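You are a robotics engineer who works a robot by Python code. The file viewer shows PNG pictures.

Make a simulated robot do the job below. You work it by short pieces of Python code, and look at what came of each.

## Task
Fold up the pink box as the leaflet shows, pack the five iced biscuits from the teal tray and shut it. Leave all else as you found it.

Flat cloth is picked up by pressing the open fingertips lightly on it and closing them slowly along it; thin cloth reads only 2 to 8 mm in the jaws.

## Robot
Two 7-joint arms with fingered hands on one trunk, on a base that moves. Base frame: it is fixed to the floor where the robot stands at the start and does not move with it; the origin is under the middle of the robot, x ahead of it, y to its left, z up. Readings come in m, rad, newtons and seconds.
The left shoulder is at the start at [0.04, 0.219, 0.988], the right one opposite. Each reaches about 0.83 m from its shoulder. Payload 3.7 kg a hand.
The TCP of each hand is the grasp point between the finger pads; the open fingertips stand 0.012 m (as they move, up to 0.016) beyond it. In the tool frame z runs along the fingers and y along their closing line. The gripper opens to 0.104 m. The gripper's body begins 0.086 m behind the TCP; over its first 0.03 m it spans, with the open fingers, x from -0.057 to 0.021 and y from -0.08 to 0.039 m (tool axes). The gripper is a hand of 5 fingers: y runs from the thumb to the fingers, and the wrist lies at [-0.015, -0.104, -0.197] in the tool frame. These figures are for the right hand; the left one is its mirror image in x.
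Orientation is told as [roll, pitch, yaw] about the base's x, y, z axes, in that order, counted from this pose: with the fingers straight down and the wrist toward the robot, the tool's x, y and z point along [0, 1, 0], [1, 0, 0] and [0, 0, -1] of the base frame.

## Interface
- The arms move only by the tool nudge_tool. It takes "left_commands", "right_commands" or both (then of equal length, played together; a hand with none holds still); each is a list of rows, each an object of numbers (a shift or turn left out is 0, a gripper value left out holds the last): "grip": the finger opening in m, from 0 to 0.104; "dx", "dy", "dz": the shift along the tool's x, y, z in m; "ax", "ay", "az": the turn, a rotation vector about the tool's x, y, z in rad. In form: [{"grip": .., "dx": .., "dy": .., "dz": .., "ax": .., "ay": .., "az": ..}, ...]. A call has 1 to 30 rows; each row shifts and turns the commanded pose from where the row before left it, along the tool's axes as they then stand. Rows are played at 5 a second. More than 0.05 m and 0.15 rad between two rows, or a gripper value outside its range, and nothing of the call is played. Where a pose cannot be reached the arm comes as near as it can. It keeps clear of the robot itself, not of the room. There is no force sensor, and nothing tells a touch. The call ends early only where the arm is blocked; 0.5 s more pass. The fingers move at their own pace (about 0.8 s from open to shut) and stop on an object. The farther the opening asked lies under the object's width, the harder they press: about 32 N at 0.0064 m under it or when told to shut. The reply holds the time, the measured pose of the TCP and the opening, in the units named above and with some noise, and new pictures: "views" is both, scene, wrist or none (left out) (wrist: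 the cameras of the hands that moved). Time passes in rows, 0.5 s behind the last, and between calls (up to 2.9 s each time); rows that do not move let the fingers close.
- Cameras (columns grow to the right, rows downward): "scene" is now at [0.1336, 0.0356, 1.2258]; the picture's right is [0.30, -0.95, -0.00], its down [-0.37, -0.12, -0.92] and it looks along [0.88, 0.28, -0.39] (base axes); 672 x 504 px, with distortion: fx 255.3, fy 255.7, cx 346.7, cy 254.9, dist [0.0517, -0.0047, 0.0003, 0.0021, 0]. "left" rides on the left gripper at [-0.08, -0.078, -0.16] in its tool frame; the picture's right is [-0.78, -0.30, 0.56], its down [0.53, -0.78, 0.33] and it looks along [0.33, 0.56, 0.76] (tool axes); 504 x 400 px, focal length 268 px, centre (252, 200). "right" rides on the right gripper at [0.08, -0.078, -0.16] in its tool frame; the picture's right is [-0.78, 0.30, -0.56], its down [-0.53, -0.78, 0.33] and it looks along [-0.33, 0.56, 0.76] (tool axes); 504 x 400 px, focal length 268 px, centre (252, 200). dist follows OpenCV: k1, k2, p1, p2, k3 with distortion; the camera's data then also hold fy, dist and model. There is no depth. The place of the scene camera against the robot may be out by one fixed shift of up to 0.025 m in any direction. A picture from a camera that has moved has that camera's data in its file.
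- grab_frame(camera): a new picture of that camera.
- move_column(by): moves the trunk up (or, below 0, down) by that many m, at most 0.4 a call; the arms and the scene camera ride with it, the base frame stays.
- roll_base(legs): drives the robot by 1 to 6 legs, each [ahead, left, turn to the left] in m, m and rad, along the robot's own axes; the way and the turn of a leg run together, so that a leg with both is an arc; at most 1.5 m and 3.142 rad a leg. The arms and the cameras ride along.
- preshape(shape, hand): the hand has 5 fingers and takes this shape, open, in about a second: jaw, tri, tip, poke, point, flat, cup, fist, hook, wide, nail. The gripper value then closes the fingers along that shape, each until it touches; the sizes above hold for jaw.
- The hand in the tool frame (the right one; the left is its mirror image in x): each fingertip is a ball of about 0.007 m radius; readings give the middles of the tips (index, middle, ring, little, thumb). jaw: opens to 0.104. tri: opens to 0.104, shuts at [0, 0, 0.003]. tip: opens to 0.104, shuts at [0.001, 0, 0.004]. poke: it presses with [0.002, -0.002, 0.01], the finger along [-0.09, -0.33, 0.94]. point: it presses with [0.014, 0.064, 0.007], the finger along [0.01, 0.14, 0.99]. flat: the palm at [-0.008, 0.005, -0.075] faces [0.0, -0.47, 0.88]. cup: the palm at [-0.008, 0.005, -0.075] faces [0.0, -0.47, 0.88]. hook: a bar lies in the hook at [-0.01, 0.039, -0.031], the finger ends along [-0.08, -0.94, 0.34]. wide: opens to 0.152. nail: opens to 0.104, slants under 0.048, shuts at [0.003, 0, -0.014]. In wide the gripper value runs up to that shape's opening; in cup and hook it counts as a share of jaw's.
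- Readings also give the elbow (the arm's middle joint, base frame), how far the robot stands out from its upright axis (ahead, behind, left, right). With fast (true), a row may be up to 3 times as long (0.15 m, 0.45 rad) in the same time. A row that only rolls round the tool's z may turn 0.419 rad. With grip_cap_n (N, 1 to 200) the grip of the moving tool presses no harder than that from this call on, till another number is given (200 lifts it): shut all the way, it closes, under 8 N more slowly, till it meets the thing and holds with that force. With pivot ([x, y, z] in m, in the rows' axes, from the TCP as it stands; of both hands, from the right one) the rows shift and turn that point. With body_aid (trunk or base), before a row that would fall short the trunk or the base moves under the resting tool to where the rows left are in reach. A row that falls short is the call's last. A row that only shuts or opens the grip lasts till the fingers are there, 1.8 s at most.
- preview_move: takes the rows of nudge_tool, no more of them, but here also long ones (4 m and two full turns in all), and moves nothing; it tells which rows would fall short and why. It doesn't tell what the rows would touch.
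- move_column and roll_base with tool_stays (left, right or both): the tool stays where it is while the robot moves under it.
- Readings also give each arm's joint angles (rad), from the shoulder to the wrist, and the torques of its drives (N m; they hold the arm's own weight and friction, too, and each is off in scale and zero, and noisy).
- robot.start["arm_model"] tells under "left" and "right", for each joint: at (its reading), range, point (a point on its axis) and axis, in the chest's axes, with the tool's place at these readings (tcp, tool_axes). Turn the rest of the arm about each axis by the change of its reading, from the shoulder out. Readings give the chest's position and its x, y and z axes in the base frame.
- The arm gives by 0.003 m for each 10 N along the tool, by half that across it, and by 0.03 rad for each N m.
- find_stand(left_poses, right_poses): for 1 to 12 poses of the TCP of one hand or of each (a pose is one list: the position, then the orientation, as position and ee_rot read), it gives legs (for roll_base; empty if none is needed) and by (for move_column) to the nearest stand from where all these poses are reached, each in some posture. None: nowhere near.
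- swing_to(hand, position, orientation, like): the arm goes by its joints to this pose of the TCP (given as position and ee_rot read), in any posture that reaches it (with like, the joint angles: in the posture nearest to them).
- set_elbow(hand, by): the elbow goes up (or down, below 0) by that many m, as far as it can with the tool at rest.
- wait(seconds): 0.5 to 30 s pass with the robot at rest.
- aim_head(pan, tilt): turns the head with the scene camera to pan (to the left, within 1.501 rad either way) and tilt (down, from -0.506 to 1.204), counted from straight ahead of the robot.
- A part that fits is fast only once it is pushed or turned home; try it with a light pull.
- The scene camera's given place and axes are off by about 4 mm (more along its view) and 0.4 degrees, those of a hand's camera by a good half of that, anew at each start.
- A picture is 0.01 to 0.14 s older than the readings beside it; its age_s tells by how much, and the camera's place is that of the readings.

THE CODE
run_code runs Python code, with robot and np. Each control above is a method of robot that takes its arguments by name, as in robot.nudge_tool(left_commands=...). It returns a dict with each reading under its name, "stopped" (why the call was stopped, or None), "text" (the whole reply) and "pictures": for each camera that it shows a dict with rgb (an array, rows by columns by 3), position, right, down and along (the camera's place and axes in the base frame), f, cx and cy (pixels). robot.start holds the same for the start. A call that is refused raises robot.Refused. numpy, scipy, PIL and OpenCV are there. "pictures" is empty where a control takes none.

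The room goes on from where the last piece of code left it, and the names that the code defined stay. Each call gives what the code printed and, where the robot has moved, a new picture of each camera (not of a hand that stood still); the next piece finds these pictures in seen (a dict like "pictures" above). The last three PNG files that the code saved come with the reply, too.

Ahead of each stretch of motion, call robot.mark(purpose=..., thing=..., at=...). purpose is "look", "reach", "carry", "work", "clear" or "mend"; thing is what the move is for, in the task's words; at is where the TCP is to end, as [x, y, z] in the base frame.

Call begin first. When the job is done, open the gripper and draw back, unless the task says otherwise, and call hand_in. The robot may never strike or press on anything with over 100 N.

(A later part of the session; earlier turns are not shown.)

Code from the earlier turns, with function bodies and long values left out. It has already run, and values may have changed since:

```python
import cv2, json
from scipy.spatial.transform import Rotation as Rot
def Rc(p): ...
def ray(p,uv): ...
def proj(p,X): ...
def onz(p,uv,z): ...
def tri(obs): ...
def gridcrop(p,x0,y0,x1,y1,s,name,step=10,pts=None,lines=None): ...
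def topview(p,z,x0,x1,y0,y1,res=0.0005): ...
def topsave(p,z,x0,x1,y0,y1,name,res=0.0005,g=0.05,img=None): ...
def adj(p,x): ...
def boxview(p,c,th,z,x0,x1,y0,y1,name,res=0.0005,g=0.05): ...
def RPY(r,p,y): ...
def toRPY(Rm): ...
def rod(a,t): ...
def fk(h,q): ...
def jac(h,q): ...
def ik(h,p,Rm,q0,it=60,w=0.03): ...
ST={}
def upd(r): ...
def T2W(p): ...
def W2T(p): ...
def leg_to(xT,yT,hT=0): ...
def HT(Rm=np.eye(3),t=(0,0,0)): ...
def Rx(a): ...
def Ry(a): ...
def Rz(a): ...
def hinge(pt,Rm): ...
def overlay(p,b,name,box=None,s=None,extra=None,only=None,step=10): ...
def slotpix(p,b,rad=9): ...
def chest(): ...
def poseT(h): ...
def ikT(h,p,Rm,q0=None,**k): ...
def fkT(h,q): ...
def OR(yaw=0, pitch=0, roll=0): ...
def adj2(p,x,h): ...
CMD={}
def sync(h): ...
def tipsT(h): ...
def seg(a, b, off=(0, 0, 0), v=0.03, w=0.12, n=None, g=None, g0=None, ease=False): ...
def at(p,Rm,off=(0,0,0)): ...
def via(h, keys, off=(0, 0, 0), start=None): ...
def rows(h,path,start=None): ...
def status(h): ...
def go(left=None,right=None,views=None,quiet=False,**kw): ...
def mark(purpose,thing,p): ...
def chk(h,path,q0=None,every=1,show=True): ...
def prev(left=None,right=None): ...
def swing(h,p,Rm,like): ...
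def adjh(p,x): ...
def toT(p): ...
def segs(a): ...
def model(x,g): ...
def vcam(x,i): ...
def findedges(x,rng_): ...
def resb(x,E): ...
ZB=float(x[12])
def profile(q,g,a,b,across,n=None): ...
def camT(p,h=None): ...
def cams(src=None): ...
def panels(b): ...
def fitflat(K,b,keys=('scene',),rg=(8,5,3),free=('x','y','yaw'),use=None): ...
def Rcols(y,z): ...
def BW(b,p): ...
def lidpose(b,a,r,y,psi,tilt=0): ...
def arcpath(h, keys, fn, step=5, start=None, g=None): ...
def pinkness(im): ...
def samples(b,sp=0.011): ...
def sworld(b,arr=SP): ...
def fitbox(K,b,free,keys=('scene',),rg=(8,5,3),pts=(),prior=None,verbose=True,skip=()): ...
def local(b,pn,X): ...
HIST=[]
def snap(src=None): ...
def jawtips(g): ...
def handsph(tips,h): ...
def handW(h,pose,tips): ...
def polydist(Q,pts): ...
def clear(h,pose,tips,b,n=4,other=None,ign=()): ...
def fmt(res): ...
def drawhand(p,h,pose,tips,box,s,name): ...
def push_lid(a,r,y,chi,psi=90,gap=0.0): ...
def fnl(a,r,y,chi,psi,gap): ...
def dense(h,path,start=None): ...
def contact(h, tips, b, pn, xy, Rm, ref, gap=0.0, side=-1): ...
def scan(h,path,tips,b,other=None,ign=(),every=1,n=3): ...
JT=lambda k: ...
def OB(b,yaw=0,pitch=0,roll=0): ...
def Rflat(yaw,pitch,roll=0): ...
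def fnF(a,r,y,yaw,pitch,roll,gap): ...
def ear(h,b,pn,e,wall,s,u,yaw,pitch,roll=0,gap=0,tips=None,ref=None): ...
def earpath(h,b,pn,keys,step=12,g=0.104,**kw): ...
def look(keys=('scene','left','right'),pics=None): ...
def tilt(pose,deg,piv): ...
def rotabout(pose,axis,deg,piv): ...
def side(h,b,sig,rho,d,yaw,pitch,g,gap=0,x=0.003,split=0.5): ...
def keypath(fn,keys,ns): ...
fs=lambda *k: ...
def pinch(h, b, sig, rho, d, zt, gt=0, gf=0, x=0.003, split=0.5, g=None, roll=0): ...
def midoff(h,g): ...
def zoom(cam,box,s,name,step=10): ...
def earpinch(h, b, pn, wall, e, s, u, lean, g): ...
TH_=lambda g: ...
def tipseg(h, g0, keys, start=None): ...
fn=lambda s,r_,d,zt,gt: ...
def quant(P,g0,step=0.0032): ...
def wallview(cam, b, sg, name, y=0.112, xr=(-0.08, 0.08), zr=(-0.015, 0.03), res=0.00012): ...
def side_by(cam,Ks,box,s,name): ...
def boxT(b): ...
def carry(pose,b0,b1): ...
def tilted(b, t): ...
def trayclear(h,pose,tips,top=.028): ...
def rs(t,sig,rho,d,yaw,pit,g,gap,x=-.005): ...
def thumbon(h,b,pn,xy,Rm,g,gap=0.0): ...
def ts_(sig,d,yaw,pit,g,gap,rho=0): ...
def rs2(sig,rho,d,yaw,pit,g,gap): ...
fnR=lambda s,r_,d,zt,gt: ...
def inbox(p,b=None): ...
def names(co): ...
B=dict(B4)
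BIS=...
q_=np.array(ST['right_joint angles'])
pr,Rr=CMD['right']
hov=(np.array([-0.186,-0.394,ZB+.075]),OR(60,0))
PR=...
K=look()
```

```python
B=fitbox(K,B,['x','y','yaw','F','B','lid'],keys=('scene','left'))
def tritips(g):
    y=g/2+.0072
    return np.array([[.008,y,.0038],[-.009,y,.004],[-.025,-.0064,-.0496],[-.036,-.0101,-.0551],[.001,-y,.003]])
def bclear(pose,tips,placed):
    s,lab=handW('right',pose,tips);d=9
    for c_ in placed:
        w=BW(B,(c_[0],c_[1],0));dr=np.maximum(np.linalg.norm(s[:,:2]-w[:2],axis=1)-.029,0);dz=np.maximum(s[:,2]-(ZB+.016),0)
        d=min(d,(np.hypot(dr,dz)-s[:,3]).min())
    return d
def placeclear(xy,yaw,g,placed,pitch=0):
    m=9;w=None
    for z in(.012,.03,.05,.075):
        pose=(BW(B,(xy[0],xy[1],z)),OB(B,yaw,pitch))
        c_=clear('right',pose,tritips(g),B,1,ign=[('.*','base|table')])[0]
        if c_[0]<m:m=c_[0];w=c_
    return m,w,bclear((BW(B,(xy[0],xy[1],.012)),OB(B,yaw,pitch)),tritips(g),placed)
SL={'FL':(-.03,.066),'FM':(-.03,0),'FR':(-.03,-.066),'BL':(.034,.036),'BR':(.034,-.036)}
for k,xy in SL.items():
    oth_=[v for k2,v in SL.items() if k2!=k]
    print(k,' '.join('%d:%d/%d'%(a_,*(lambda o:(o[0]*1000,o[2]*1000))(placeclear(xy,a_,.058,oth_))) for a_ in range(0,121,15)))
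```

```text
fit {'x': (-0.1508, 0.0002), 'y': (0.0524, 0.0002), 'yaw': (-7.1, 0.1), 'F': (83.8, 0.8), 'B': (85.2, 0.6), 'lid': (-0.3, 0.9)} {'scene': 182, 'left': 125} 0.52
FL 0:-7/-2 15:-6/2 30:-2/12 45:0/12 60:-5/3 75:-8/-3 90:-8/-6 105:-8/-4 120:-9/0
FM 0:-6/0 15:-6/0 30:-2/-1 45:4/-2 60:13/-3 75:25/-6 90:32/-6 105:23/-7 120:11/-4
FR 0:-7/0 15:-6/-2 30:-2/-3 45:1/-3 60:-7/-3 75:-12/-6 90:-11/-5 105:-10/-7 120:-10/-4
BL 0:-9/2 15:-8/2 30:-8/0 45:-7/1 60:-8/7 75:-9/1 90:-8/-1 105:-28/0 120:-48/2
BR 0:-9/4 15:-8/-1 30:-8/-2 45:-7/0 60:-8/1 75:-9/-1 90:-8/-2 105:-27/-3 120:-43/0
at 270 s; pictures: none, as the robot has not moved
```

```python
from scipy.optimize import differential_evolution,minimize
# biscuit outlines as discs in grasp coordinates (u: thumb->fingers, v: left), origin at the TCP
FLW=np.array([[.0173*np.cos(a),.0173*np.sin(a),.0107] for a in np.radians(np.arange(30,360,60))]+[[0,0,.0195]])
HRT=np.array([[-.008,.0142,.0145],[-.008,-.0142,.0145],[.002,0,.0145],[.011,0,.0085],[.019,0,.003],[.003,.008,.010],[.003,-.008,.010]])
ORDER=[('yellow',FLW,.056),('pink',HRT,.045),('red',HRT,.045),('blue',FLW,.056),('white',HRT,.045)]
HS={g:handsph(tritips(g),'right')[0] for g in(.056,.045)}
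def lay(v,verbose=False):
    v=np.reshape(v,(5,3));placed=[];ms=[]
    for (nm,sh,g),(x,y,a) in zip(ORDER,v):
        Rm=OR(a,0);s=HS[g];c=s[:,:3]@Rm.T+[x,y,.012];r_=s[:,3]
        def wall(dh,top):
            dz=c[:,2]-top;return (np.where(dz>0,np.hypot(np.maximum(dh,0),dz),dh)-r_).min()
        mw=min(wall(c[:,0]+.0756,.069),wall(.112-c[:,1],.071),wall(c[:,1]+.112,.071),(np.where(np.abs(c[:,1])<.19,.0756+c[:,2]*.07-c[:,0],1)-r_).min())
        ca,sa=np.cos(np.radians(a)),np.sin(np.radians(a));D=np.c_[x+sh[:,0]*ca-sh[:,1]*sa,y+sh[:,0]*sa+sh[:,1]*ca,sh[:,2]]
        mb=min((D[:,0]-D[:,2]+.066).min(),(.072-D[:,0]-D[:,2]).min(),(.103-np.abs(D[:,1])-D[:,2]).min())
        mh=mg=1
        if placed:
            Q=np.concatenate(placed);lo=c[:,2]<.04
            mh=(np.hypot(np.maximum(np.linalg.norm(c[lo,None,:2]-Q[None,:,:2],axis=-1)-Q[:,2],0),np.maximum(c[lo,2:3]-.014,0))-r_[lo,None]).min()
            mg=(np.linalg.norm(D[:,None,:2]-Q[None,:,:2],axis=-1)-Q[:,2]-D[:,2:3]).min()
        placed.append(D);ms+=[mw,mb,mh,mg]
        if verbose:print(nm,np.round([x,y],4),round(a),'hand-wall %.1f bisc-wall %.1f hand-bisc %.1f gap %.1f'%(mw*1e3,mb*1e3,mh*1e3,mg*1e3))
    return np.array(ms)
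def soft(v):
    m=lay(v*np.tile([.01,.01,20],5))*1000;return np.log(np.exp(-m*.7).sum())/.7
import time;t0=time.time();rs=np.random.RandomState(0);best=[]
import itertools
tem=[[(-.03,.06),(-.03,0),(-.03,-.06),(.028,.04),(.028,-.04)],[(-.03,.055),(0,0),(-.03,-.055),(.028,.055),(.028,-.055)],[(.028,.06),(.028,0),(.028,-.06),(-.03,.04),(-.03,-.04)]]
while time.time()-t0<45:
    T_=np.array(tem[rs.randint(3)])[rs.permutation(5)];v0=np.c_[T_/.01,rs.uniform(-10,100,5)/20].ravel()
    o_=minimize(soft,v0,method='L-BFGS-B',bounds=[(-5,5),(-8,8),(-2,5)]*5,options=dict(maxiter=30,eps=1e-3));best.append((o_.fun,o_.x))
best.sort(key=lambda z:z[0]);print(len(best))
for f_,x_ in best[:3]:print(round(f_,2));lay(x_*np.tile([.01,.01,20],5),True)
```

```text
21
-2.86
yellow [-0.0338 -0.046 ] 66 hand-wall 7.2 bisc-wall 5.6 hand-bisc 1000.0 gap 1000.0
pink [0.028  0.0558] -40 hand-wall 5.7 bisc-wall 16.7 hand-bisc 74.5 gap 66.6
red [0.0092 0.0018] 17 hand-wall 8.9 bisc-wall 41.6 hand-bisc 8.7 gap 8.3
blue [ 0.0215 -0.0613] 48 hand-wall 5.4 bisc-wall 14.1 hand-bisc 15.5 gap 5.4
white [-0.0284  0.058 ] 55 hand-wall 6.4 bisc-wall 6.9 hand-bisc 10.4 gap 5.7
-1.62
yellow [ 0.0224 -0.0584] 49 hand-wall 4.2 bisc-wall 16.9 hand-bisc 1000.0 gap 1000.0
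pink [-0.0313 -0.0555] 60 hand-wall 6.6 bisc-wall 3.9 hand-bisc 4.4 gap 4.3
red [0.0254 0.0638] -34 hand-wall 6.4 bisc-wall 8.4 hand-bisc 62.9 gap 73.8
blue [0.0024 0.0011] 43 hand-wall 21.7 bisc-wall 40.9 hand-bisc 6.5 gap 10.6
white [-0.0296  0.055 ] 66 hand-wall 5.3 bisc-wall 5.7 hand-bisc 8.6 gap 4.9
-1.5
yellow [ 0.0217 -0.0369] 48 hand-wall 5.2 bisc-wall 23.2 hand-bisc 1000.0 gap 1000.0
pink [-0.0306 -0.0507] 77 hand-wall 6.0 bisc-wall 5.2 hand-bisc 6.1 gap 5.7
red [-0.031   0.0063] 69 hand-wall 12.7 bisc-wall 4.4 hand-bisc 6.5 gap 8.9
blue [0.0226 0.0425] 49 hand-wall 4.1 bisc-wall 22.3 hand-bisc 4.7 gap 19.2
white [-0.0285  0.0603] 53 hand-wall 5.0 bisc-wall 6.9 hand-bisc 9.2 gap 4.1
at 270 s; pictures: none, as the robot has not moved
```

```python
t0=time.time();best=[]
for perm in itertools.permutations(range(5)):
    T_=np.array([(-.032,.058,55),(0,0,45),(-.032,-.052,66),(.022,.058,48),(.022,-.058,48)])[list(perm)];v0=(T_/[.01,.01,20]).ravel();best.append((soft(v0),v0))
best.sort(key=lambda z:z[0]);res_=[]
for f_,v0 in best[:16]:
    if time.time()-t0>50:break
    o_=minimize(soft,v0,method='L-BFGS-B',bounds=[(-5,5),(-8,8),(0.4,5)]*5,options=dict(maxiter=30,eps=1e-3));res_.append((o_.fun,o_.x))
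res_.sort(key=lambda z:z[0]);print(len(res_))
for f_,x_ in res_[:3]:print(round(f_,2));lay(x_*np.tile([.01,.01,20],5),True)
```

```text
16
-1.82
yellow [ 0.0231 -0.063 ] 48 hand-wall 3.7 bisc-wall 12.4 hand-bisc 1000.0 gap 1000.0
pink [0.0155 0.0046] 65 hand-wall 7.0 bisc-wall 32.4 hand-bisc 10.9 gap 12.3
red [-0.0301 -0.0504] 57 hand-wall 5.9 bisc-wall 5.2 hand-bisc 7.5 gap 4.1
blue [0.0223 0.0615] 48 hand-wall 4.6 bisc-wall 13.9 hand-bisc 10.2 gap 9.6
white [-0.0304  0.0477] 76 hand-wall 8.2 bisc-wall 5.4 hand-bisc 6.3 gap 6.1
-1.69
yellow [-0.0343 -0.0502] 67 hand-wall 6.9 bisc-wall 5.1 hand-bisc 1000.0 gap 1000.0
pink [-0.0302  0.0598] 56 hand-wall 5.1 bisc-wall 5.1 hand-bisc 49.3 gap 54.1
red [0.0062 0.0051] 42 hand-wall 19.1 bisc-wall 42.2 hand-bisc 6.8 gap 8.5
blue [ 0.0222 -0.062 ] 48 hand-wall 4.8 bisc-wall 13.4 hand-bisc 14.4 gap 4.8
white [0.0233 0.0565] 46 hand-wall 4.1 bisc-wall 28.0 hand-bisc 4.3 gap 5.1
-1.68
yellow [-0.0343 -0.0502] 67 hand-wall 7.0 bisc-wall 5.2 hand-bisc 1000.0 gap 1000.0
pink [0.006  0.0051] 43 hand-wall 19.7 bisc-wall 42.0 hand-bisc 6.5 gap 16.7
red [-0.0303  0.0601] 56 hand-wall 4.8 bisc-wall 5.0 hand-bisc 24.3 gap 8.9
blue [ 0.0222 -0.0621] 48 hand-wall 4.6 bisc-wall 13.3 hand-bisc 14.6 gap 4.9
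white [0.0235 0.0567] 46 hand-wall 4.0 bisc-wall 27.8 hand-bisc 4.7 gap 5.2
at 270 s; pictures: none, as the robot has not moved
```

```python
LAY=(res_[2][1]*np.tile([.01,.01,20],5)).reshape(5,3)
gp=np.array([-0.1865,-0.3970,0.8352]);Rg=OR(64,0)
PR=via('right',[(gp+[0,0,.035],Rg,dict(n=1,g=.066)),(gp+[0,0,.012],Rg,dict(n=1)),(gp+[0,0,.004],Rg,dict(n=1)),(gp,Rg,dict(n=1))])
mark('reach','iced biscuit: yellow flower',gp)
r=go(right=PR,grip_cap_n=10)
K=look(('right','scene'))
print(tipsT('right'))
topsave(K['right'],ZB+.012,-.24,-.11,-.46,-.32,'a.png',res=0.00015,g=.02);zoom('scene',(480,240,560,305),12,'b.png')
```

```text
t 271.1 chest z 1.1888
right p [-0.1863 -0.3966  0.8352] err [ 0.1666  0.4388 -0.    ] rot [-0.1 -0.   0.2] grip 0.0666 
  q [0.702, 1.19, -0.902, 1.433, 1.906, -1.049, -1.178] tq [9.69, 7.71, 7.86, 1.4, 0.37, 0.11, -0.39] 
  tips [[0.0095, 0.0396, 0.004], [-0.009, 0.0407, 0.0036], [-0.0249, -0.0071, -0.0554], [-0.0364, -0.0088, -0.0607], [-0.0001, -0.0414, 0.0028]]
[[-0.1777 -0.3568  0.8312]
 [-0.1605 -0.3638  0.8316]
 [-0.167  -0.4137  0.8906]
 [-0.1574 -0.4202  0.8959]
 [-0.2043 -0.4339  0.8324]]
at 271 s; pictures: scene, right, a.png, b.png
```

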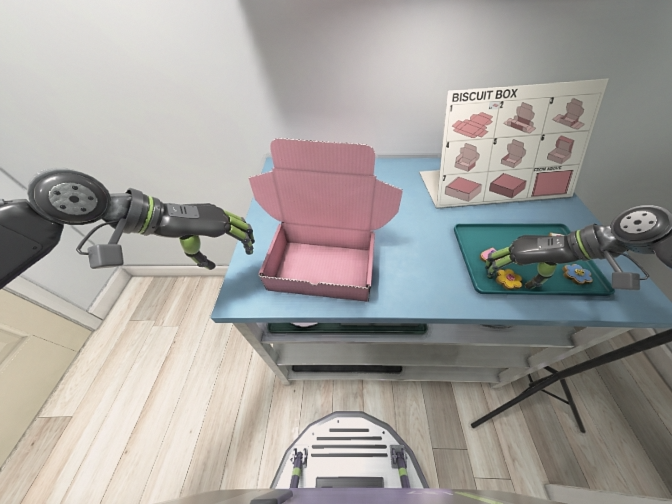

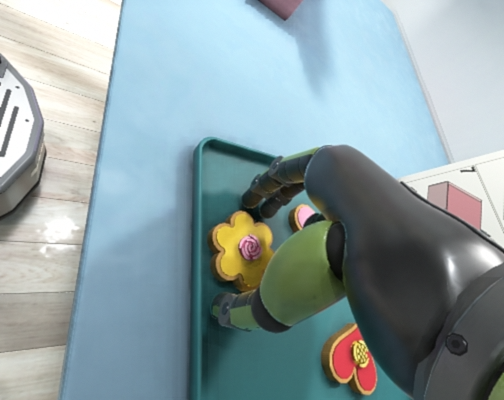

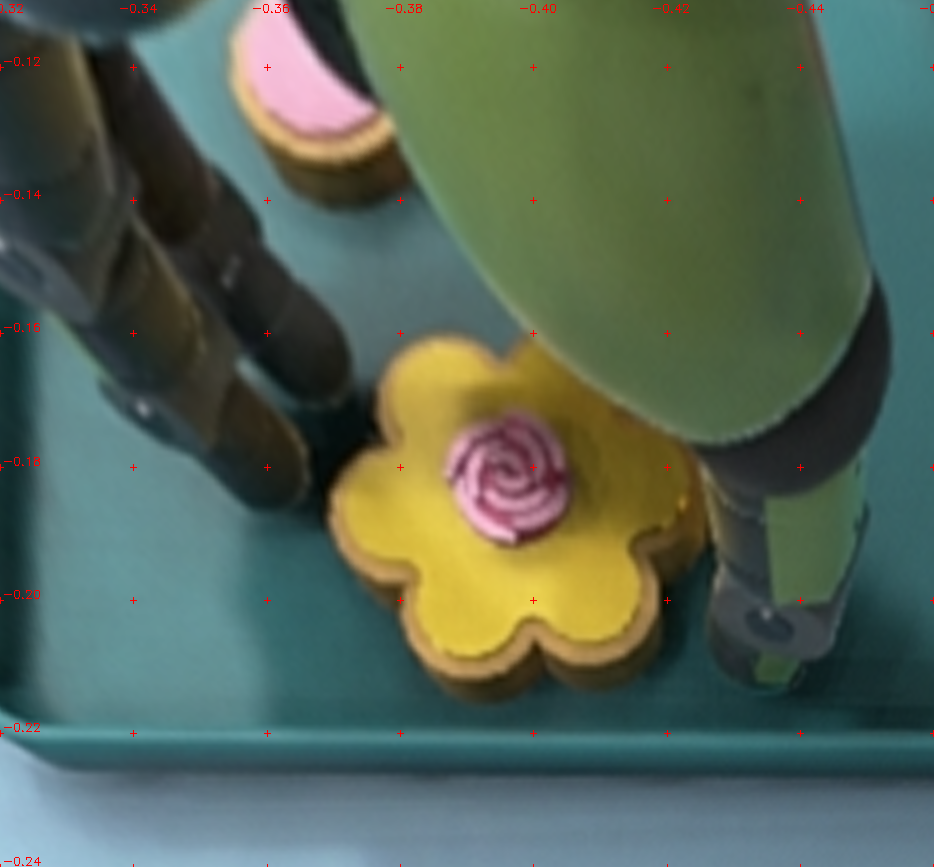

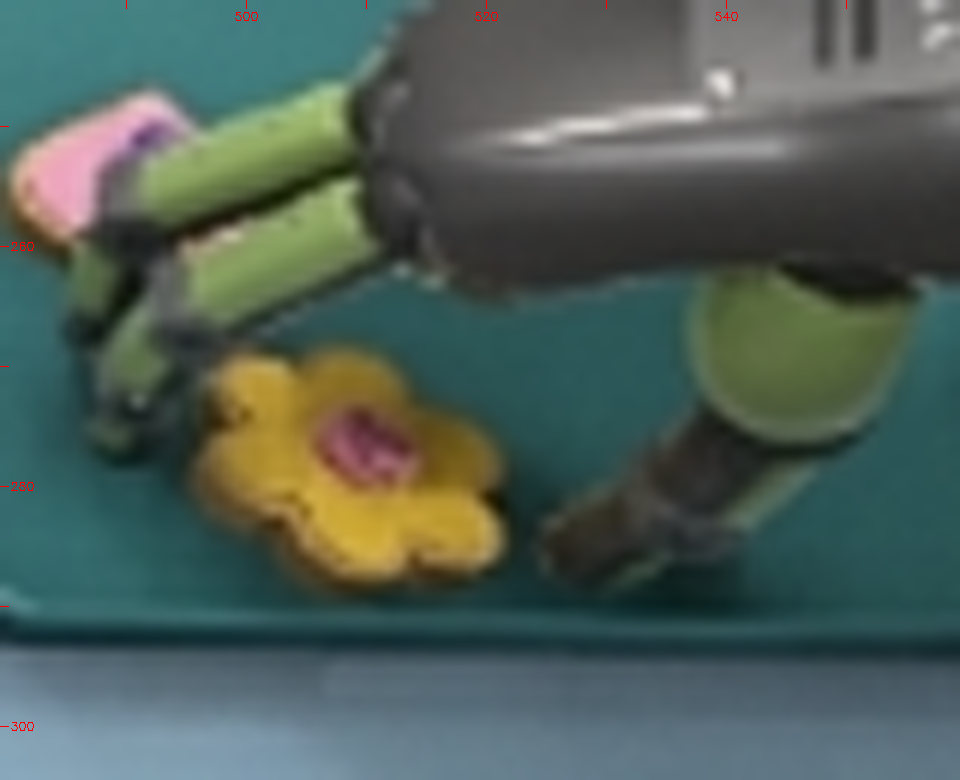

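```python
g1=gp+[0,0,-.0008]
r=go(right=[(g1,Rg,None),(g1,Rg,.03)],grip_cap_n=9)
print(inbox(tipsT('right'))[:, 2])
r=go(right=[(g1+[0,0,.008],Rg,None),(g1+[0,0,.025],Rg,None),(g1+[0,.005,.055],Rg,None)],quiet=False)
K=look(('right','scene'))
zoom('right',(180,140,340,330),5,'a.png');zoom('scene',(470,220,570,305),10,'b.png')
```

```text
t 272.1 chest z 1.1893
right p [-0.1862 -0.3966  0.8352] err [0.2637 0.4148 0.8   ] rot [-0.   0.1  0.2] grip 0.0478 
  q [0.702, 1.189, -0.902, 1.429, 1.906, -1.052, -1.178] tq [8.4, 7.77, 6.88, 1.87, 0.21, 0.31, -0.33] 
  tips [[0.0088, 0.0294, 0.0036], [-0.0083, 0.0303, 0.0039], [-0.0247, -0.0073, -0.0556], [-0.0377, -0.0081, -0.0636], [-0.0001, -0.0341, 0.003]]
[0.009  0.0086 0.0682 0.0762 0.0096]
t 273.1 chest z 1.1893
right p [-0.187  -0.3913  0.8895] err [-0.5019  0.6515  0.1   ] rot [-0.2 -0.1  0.2] grip 0.0458 
  q [0.77, 1.243, -0.866, 1.527, 1.892, -1.129, -1.063] tq [10.81, 6.95, 9.12, 1.29, 0.64, 0.36, -0.33] 
  tips [[0.0092, 0.0274, 0.0044], [-0.0094, 0.0287, 0.0037], [-0.0255, -0.0062, -0.0643], [-0.0358, -0.0059, -0.0685], [0.0003, -0.0332, 0.0027]]
at 273 s; pictures: scene, right, a.png, b.png
```

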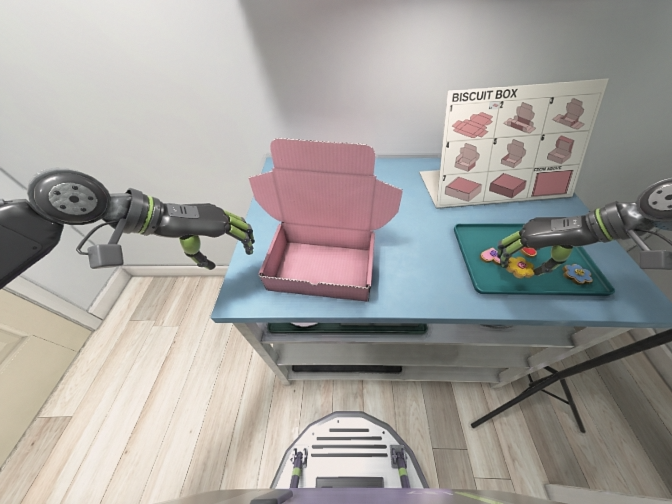

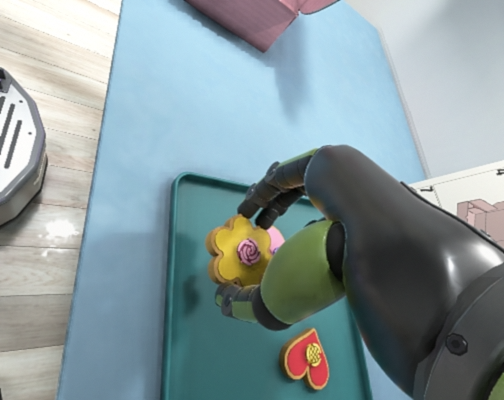

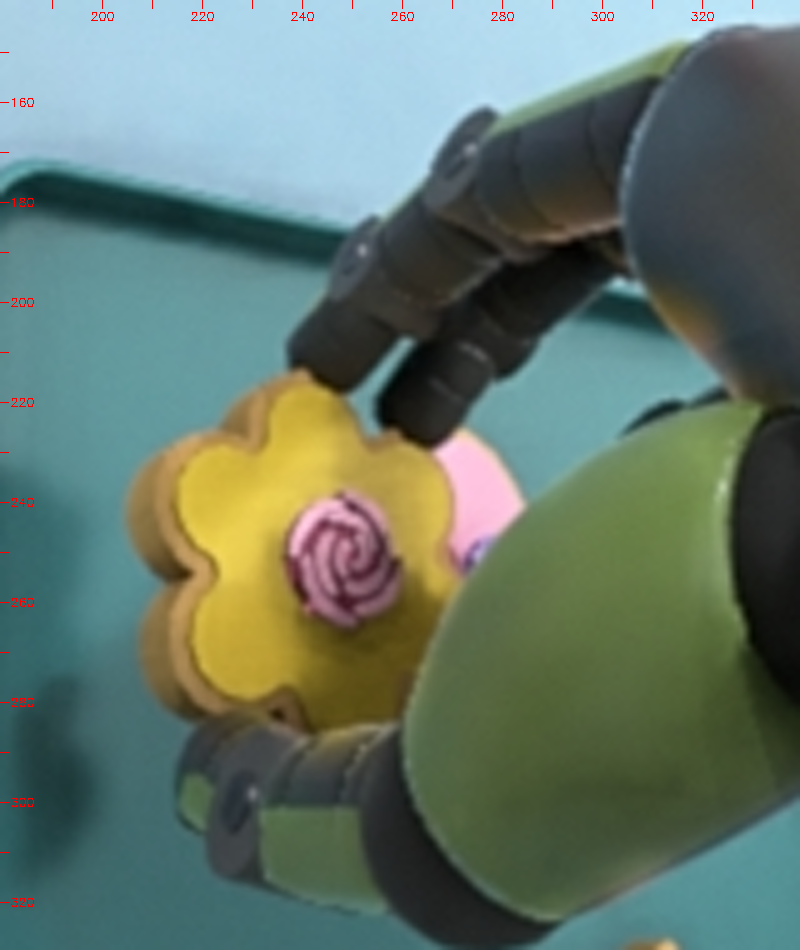

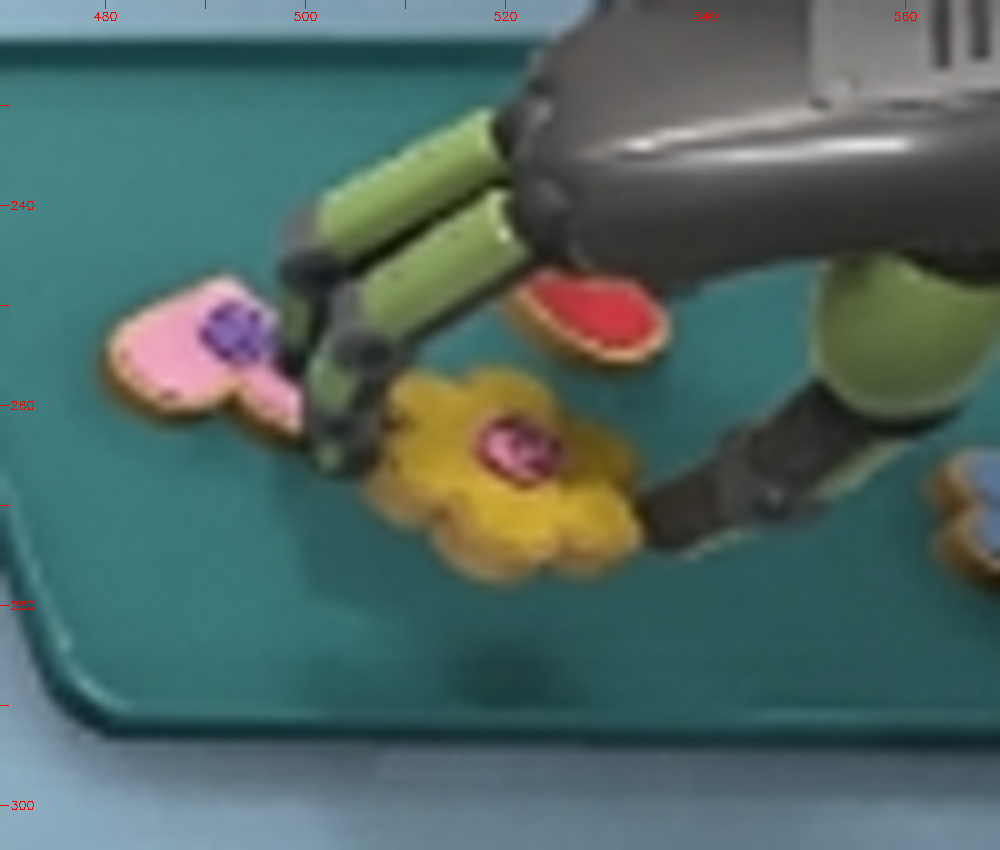

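```python
from scipy.interpolate import PchipInterpolator
from scipy.spatial.transform import Slerp
def flow(h,keys,v=0.04,w=0.13,start=None,slow=()):
    # smooth path through key poses (p,R,grip|None); rows evenly spaced
    st=start or CMD[h];ks=[(st[0],st[1],None)]+list(keys)
    d=[0]
    for a,b in zip(ks[:-1],ks[1:]):d.append(d[-1]+max(np.linalg.norm(b[0]-a[0])/v,np.linalg.norm(Rot.from_matrix(a[1].T@b[1]).as_rotvec())/w,1e-3))
    d=np.array(d);f=PchipInterpolator(d,np.array([k[0] for k in ks]));sl=Slerp(d,Rot.from_matrix([k[1] for k in ks]))
    n=int(np.ceil(d[-1]))
    while True:
        ts=np.linspace(0,d[-1],n+1);ps=f(ts)
        if np.linalg.norm(np.diff(ps,axis=0),axis=1).max()<.048:break
        n+=1
    o=[];used=set()
    for t,p in zip(ts[1:],ps[1:]):
        j=min(int(np.searchsorted(d,t-1e-9)),len(ks)-1);g=None
        for jj in range(1,j+1):
            if jj not in used and len(ks[jj])>2 and ks[jj][2] is not None:g=ks[jj][2];used.add(jj)
        o.append((p,sl(min(t,d[-1])).as_matrix(),g))
    return o
def slot(i,z,off=0.0):
    x,y,a=LAY[i];Rm=OB(B,a,0);return BW(B,(x,y,z))-Rm@[0,off,0],Rm
def lower(i,off,z1=.0112):
    return [(*slot(i,z,off),None) for z in(.06,.032,.018,z1)]
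sp,Rs=slot(0,.092,-.002)
PR=flow('right',[(np.array([-.19,-.30,.915]),OR(63,0)),(sp+[0,-.04,.016],Rs),(sp,Rs)])+lower(0,-.002)
scan('right',PR,tritips(.046),B,n=3,ign=[('.*','base|table')])
chk('right',PR,every=4)
mark('carry','iced biscuit: yellow flower',PR[-1][0])
r=go(right=PR)
K=look();print(inbox(tipsT('right')))
zoom('right',(150,120,370,340),4,'a.png');zoom('left',(230,20,370,180),6,'b.png');zoom('scene',(250,205,400,310),8,'c.png')
```

```text
0 f1/dR 193  f0/dR 202  palm/dR 218
1 f1/dR 160  f0/dR 171  f2/dR 185
2 f1/dR 129  f0/dR 141  f2/dR 152
3 f1/dR 99  f0/dR 115  f2/dR 120
4 f1/dR 75  f2/dR 91  f0/dR 94
5 f1/dR 64  f2/dR 68  f3/dR 69
6 tip0/sR 43  tip0/rR 43  tip1/sR 48
7 tip0/rR 26  tip0/sR 26  tip1/rR 27
8 tip1/rR 31  tip1/iR 32  tip4/rR 35
9 tip4/rR 27  tip4/iR 27  tip4/eFR 29
10 tip4/iR 33  tip4/rR 33  tip4/F 35
11 thumb/iR 23  thumb/rR 24  thumb/F 27
12 thumb/iR 15  thumb/rR 16  thumb/eFR 20
13 thumb/iR 10  thumb/rR 11  thumb/eFR 15
14 thumb/iR 10  thumb/rR 12  thumb/eFR 15
0 [-0.188 -0.357  0.902] [ 0.79  1.23 -0.87  1.63  1.83 -1.1  -0.92] err 0.000 0.00 mg 0.88 [-0.51 -0.53  1.11]
4 [-0.19  -0.21   0.923] [ 0.91  1.02 -0.96  1.9   1.48 -1.09 -0.35] err 0.000 0.00 mg 0.61 [-0.45 -0.5   1.09]
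8 [-0.19  -0.061  0.93 ] [ 1.04  0.64 -1.12  1.92  1.15 -1.17  0.1 ] err 0.000 0.00 mg 0.59 [-0.37 -0.41  1.06]
12 [-0.19   0.009  0.855] [ 0.97  0.44 -1.26  1.76  0.93 -1.05  0.18] err 0.000 0.00 mg 0.76 [-0.35 -0.35  1.03]
14 [-0.19   0.009  0.834] [ 0.94  0.44 -1.28  1.72  0.91 -1.01  0.16] err 0.000 0.00 mg 0.79 [-0.36 -0.35  1.02]
t 276.6 chest z 1.1858
right p [-0.1919  0.0101  0.834 ] err [-1.8965  1.5037  0.1834] rot [0.  0.  0.3] grip 0.0451 
  q [0.922, 0.429, -1.241, 1.735, 0.906, -1.04, 0.15] tq [14.1, -0.42, 7.5, 2.62, -0.17, 0.59, -0.38] 
  tips [[0.0092, 0.0274, 0.0044], [-0.0094, 0.0287, 0.0037], [-0.0241, -0.004, -0.0662], [-0.0374, -0.0061, -0.0693], [0.0008, -0.0336, 0.0032]]
[[-0.0333 -0.0183  0.007 ]
 [-0.0157 -0.0243  0.0077]
 [-0.0149 -0.0602  0.0776]
 [-0.0035 -0.0673  0.0807]
 [-0.0494 -0.0777  0.0082]]
at 277 s; pictures: scene, right, a.png, b.png, c.png
```

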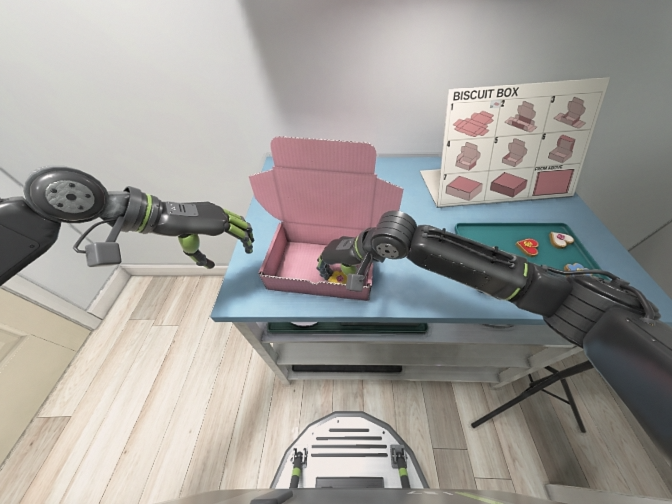

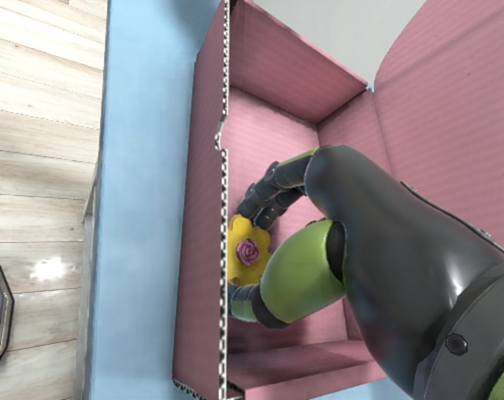

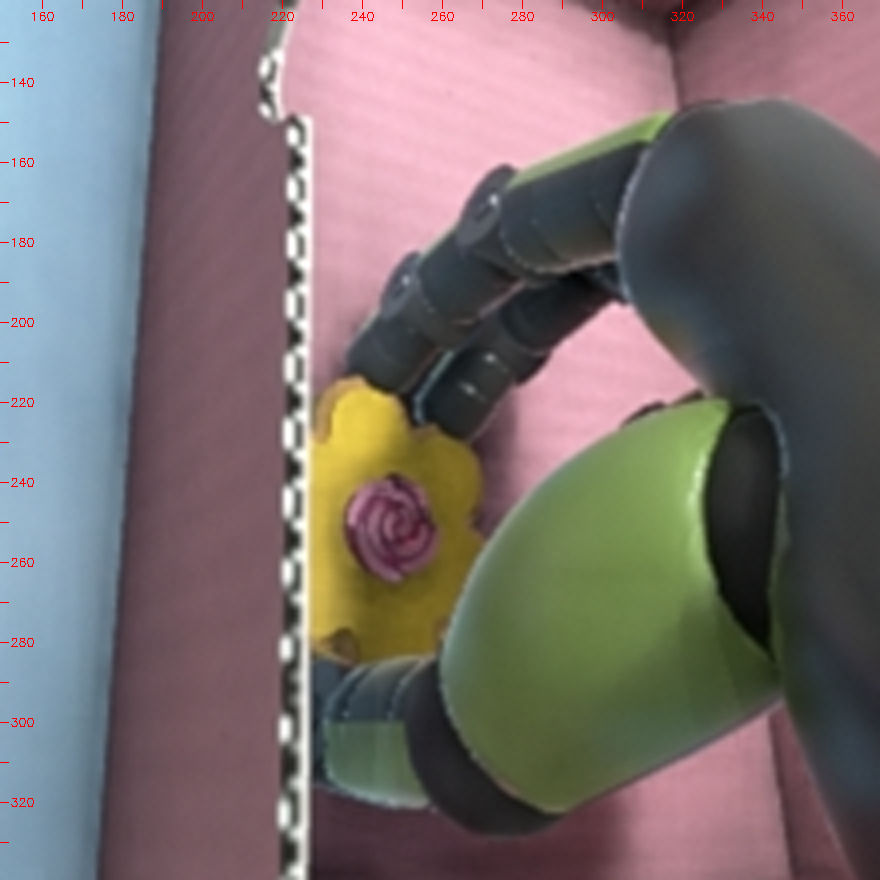

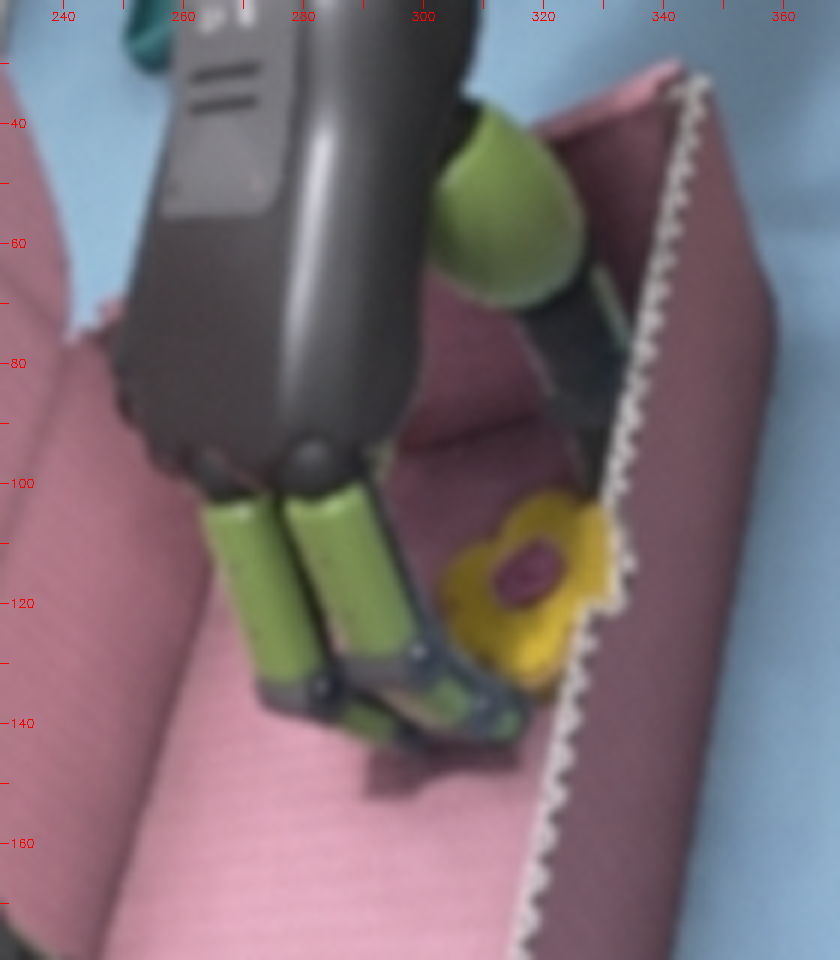

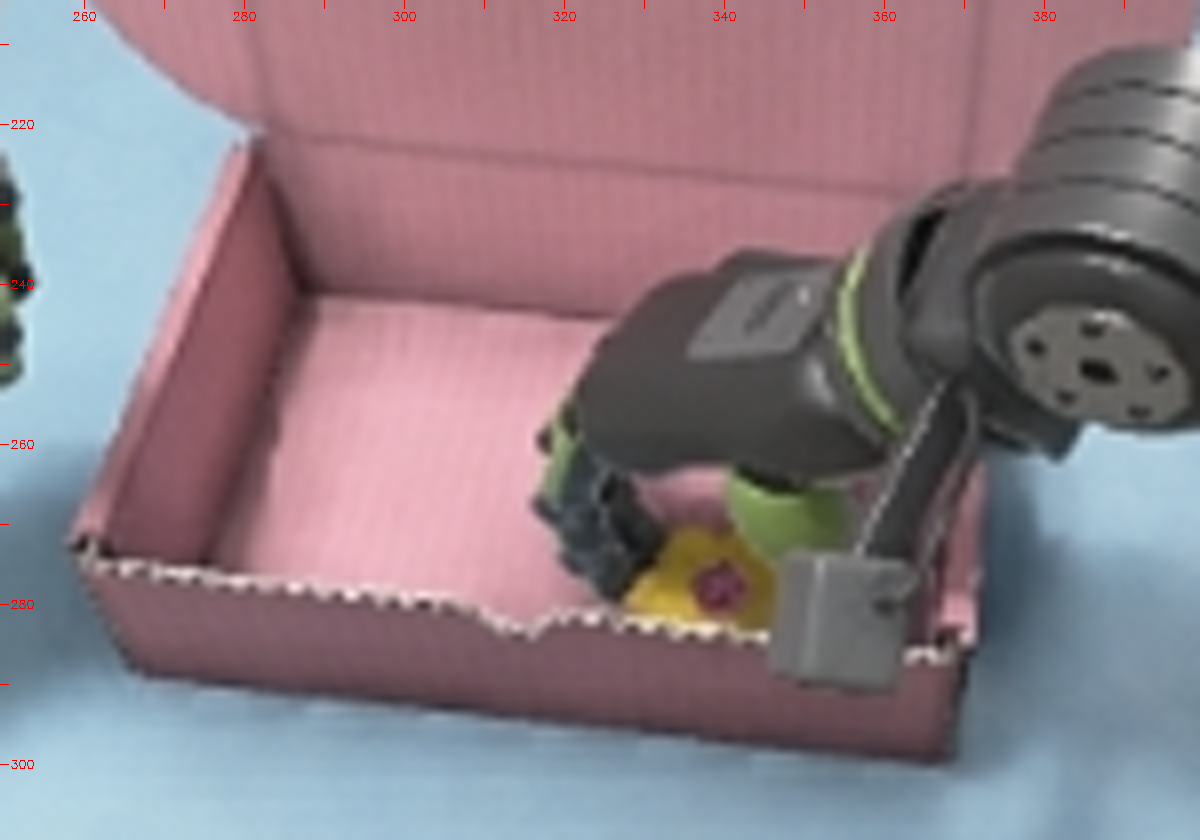

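```python
def leave(i,off,g):
    p_,R_=CMD['right'];return [(p_,R_,g)],[(p_+[0,0,z],R_,None) for z in(.012,.04,.078)]
a_,b_=leave(0,0,.058)
hov=(np.array([-0.121,-0.385,ZB+.06]),OR(-14,0))
PR=b_+flow('right',[(b_[-1][0]+[-.003,-.05,.018],OR(52,0)),(np.array([-.165,-.27,.925]),OR(8,0)),hov],start=b_[-1])
scan('right',PR,tritips(.058),B,n=2,ign=[('.*','base|table')])
chk('right',PR,every=4)
mark('clear','iced biscuit: yellow flower',b_[-1][0])
r=go(right=a_+b_[:1],quiet=True);print(ST['right_grip_width'],ST['right_fingertips'])
mark('reach','iced biscuit: pink heart',hov[0])
r=go(right=PR[1:])
K=look()
B=fitbox(K,B,['x','y','yaw','B','lid'],keys=('scene','left'))
topsave(K['right'],ZB+.016,-.18,-.02,-.52,-.33,'a.png',res=0.00018,g=.02);zoom('scene',(250,205,400,310),8,'c.png')
```

```text
0 thumb/iR 9  thumb/rR 10
1 thumb/iR 17  thumb/rR 18
2 tip4/iR 27  tip4/rR 27
3 tip4/rR 24  tip4/iR 25
4 tip1/rR 30  tip1/iR 30
5 tip0/rR 26  tip0/sR 27
6 f1/dR 44  tip0/sR 47
7 f1/dR 47  f0/dR 58
8 f0/dR 75  f1/dR 77
9 f0/dR 105  tip0/dR 115
10 f0/dR 141  palm/dR 147
11 cam/dR 177  f0/dR 177
12 cam/dR 169  palm/dR 209
13 cam/dR 167  cam/lid 219
0 [-0.19   0.009  0.846] [ 0.94  0.44 -1.23  1.75  0.92 -1.06  0.16] err 0.000 0.00 mg 0.77 [-0.36 -0.35  1.02]
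4 [-0.193 -0.064  0.93 ] [ 1.05  0.65 -1.14  2.    0.99 -1.22  0.4 ] err 0.000 0.00 mg 0.51 [-0.37 -0.41  1.06]
8 [-0.176 -0.213  0.927] [ 0.97  1.02 -1.07  2.1   0.89 -1.19  0.71] err 0.000 0.00 mg 0.41 [-0.44 -0.49  1.09]
12 [-0.137 -0.352  0.899] [ 0.9   1.17 -1.05  1.9   0.8  -1.12  0.92] err 0.000 0.00 mg 0.61 [-0.48 -0.52  1.11]
13 [-0.121 -0.385  0.883] [ 0.88  1.15 -1.05  1.79  0.77 -1.1   0.96] err 0.000 0.00 mg 0.73 [-0.48 -0.52  1.1 ]
0.0578 [[0.0083, 0.0361, 0.0036], [-0.0093, 0.0363, 0.0042], [-0.0254, -0.0073, -0.0562], [-0.036, -0.008, -0.0615], [0.0007, -0.0355, 0.0026]]
t 282.0 chest z 1.1872
right p [-0.122  -0.3876  0.8809] err [-1.0118 -2.6374 -1.7166] rot [-0.   0.1 -0.1] grip 0.0578 
  q [0.777, 1.126, -0.908, 1.798, 0.747, -1.138, 0.92] tq [11.96, 6.13, 8.78, 2.57, -0.61, 0.58, -0.29] 
  tips [[0.0083, 0.0361, 0.0036], [-0.0093, 0.0363, 0.0042], [-0.0254, -0.0073, -0.0562], [-0.036, -0.008, -0.0615], [0.0007, -0.0355, 0.0026]]
fit {'x': (-0.1512, 0.0002), 'y': (0.052, 0.0002), 'yaw': (-7.1, 0.1), 'B': (85.0, 0.6), 'lid': (0.1, 0.9)} {'scene': 185, 'left': 129} 0.52
at 282 s; pictures: scene, right, a.png, c.png
```

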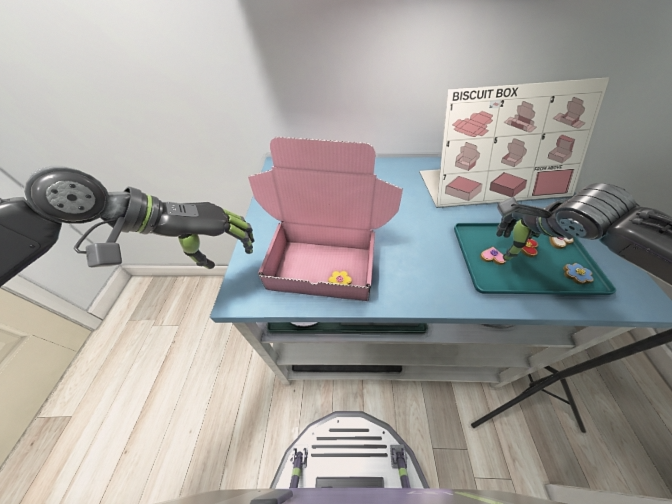

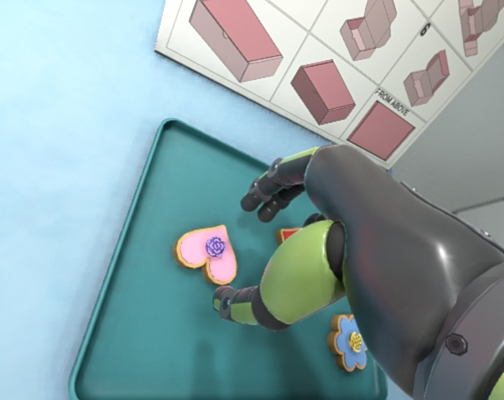

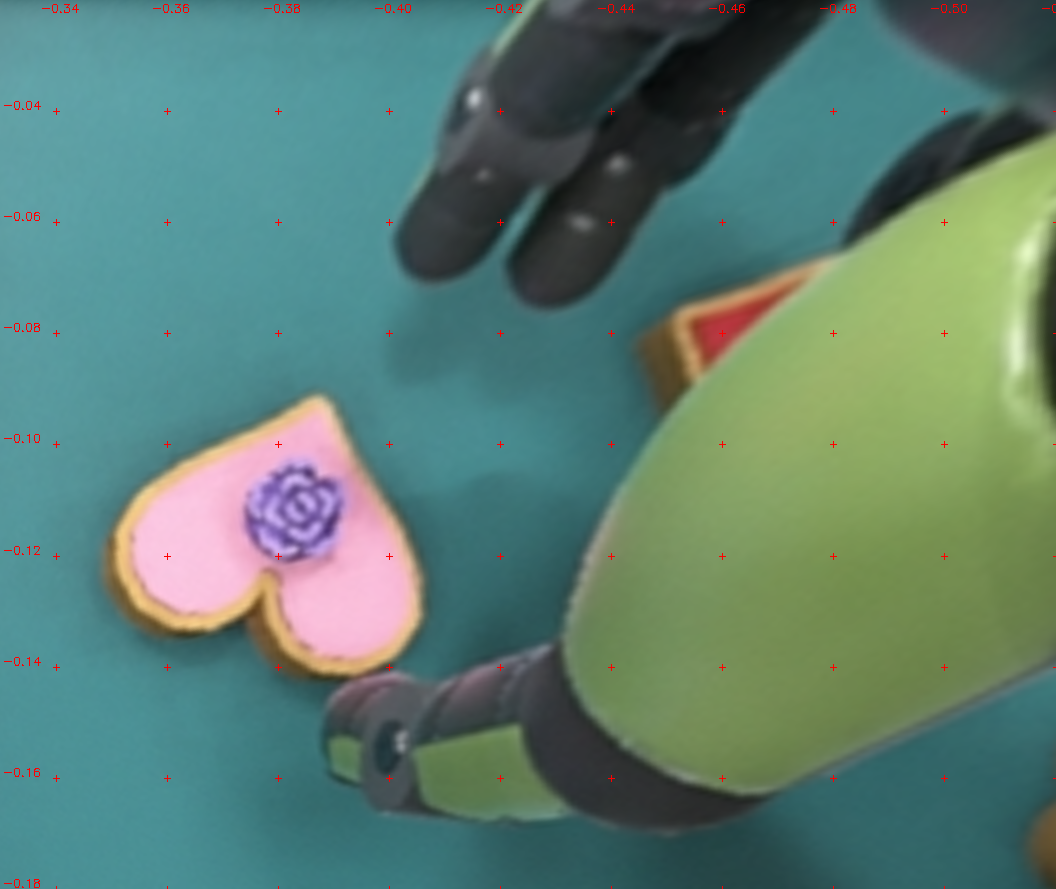

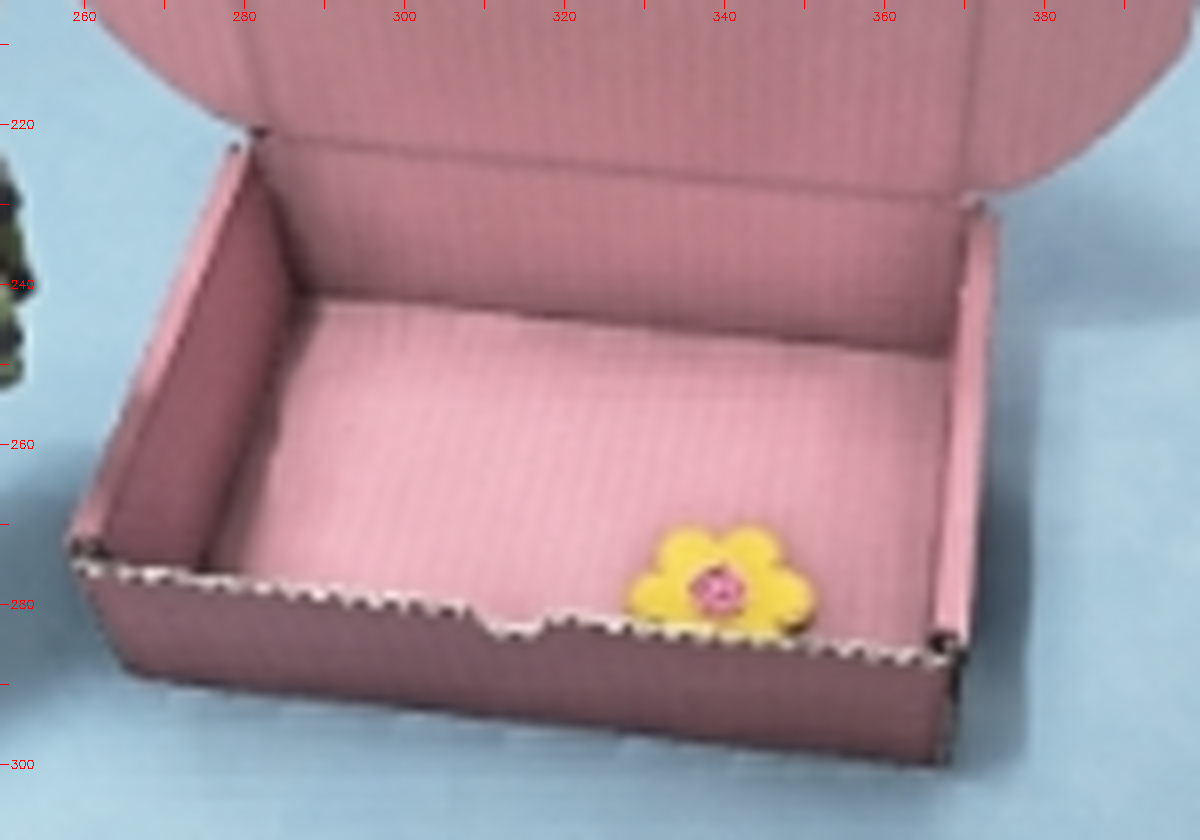

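```python
gp=np.array([-0.1160,-0.3822,0.8350]);Rg=OR(-16,0)
PR=via('right',[(gp+[0,0,.022],Rg,dict(n=1)),(gp+[0,0,.006],Rg,dict(n=1)),(gp,Rg,dict(n=1))])
mark('reach','iced biscuit: pink heart',gp)
r=go(right=PR,grip_cap_n=9)
K=look(('right',))
def tipview(name='a.png',z=ZB+.0125,w=.05):
    p_,R_=poseT('right');res=.00012;x0,x1,y0,y1=p_[0]-w,p_[0]+w,p_[1]-w,p_[1]+w
    im=np.ascontiguousarray(topview(K['right'],z,x0,x1,y0,y1,res))
    px=lambda q:(int((y1-q[1])/res),int((x1-q[0])/res))
    for t in tipsT('right')[[0,1,4]]:cv2.circle(im,px(t),int(.007/res),(0,255,0),1)
    cv2.line(im,px(p_-R_[:,1]*.045),px(p_+R_[:,1]*.045),(255,255,0),1);cv2.drawMarker(im,px(p_),(255,255,0),0,15,1)
    topsave(K['right'],z,x0,x1,y0,y1,name,res=res,g=.02,img=im)
tipview()
```

```text
t 283.1 chest z 1.1869
right p [-0.1157 -0.3828  0.8361] err [ 0.33   -0.6185  1.1   ] rot [-0.1  0.   0.1] grip 0.0576 
  q [0.735, 1.061, -0.963, 1.716, 0.648, -1.07, 0.991] tq [10.83, 5.66, 7.73, 1.7, -0.36, 0.42, -0.34] 
  tips [[0.0083, 0.0361, 0.0036], [-0.0093, 0.0363, 0.0042], [-0.0254, -0.0073, -0.0562], [-0.036, -0.008, -0.0615], [0.0009, -0.0373, 0.0026]]
at 283 s; pictures: scene, right, a.png
```

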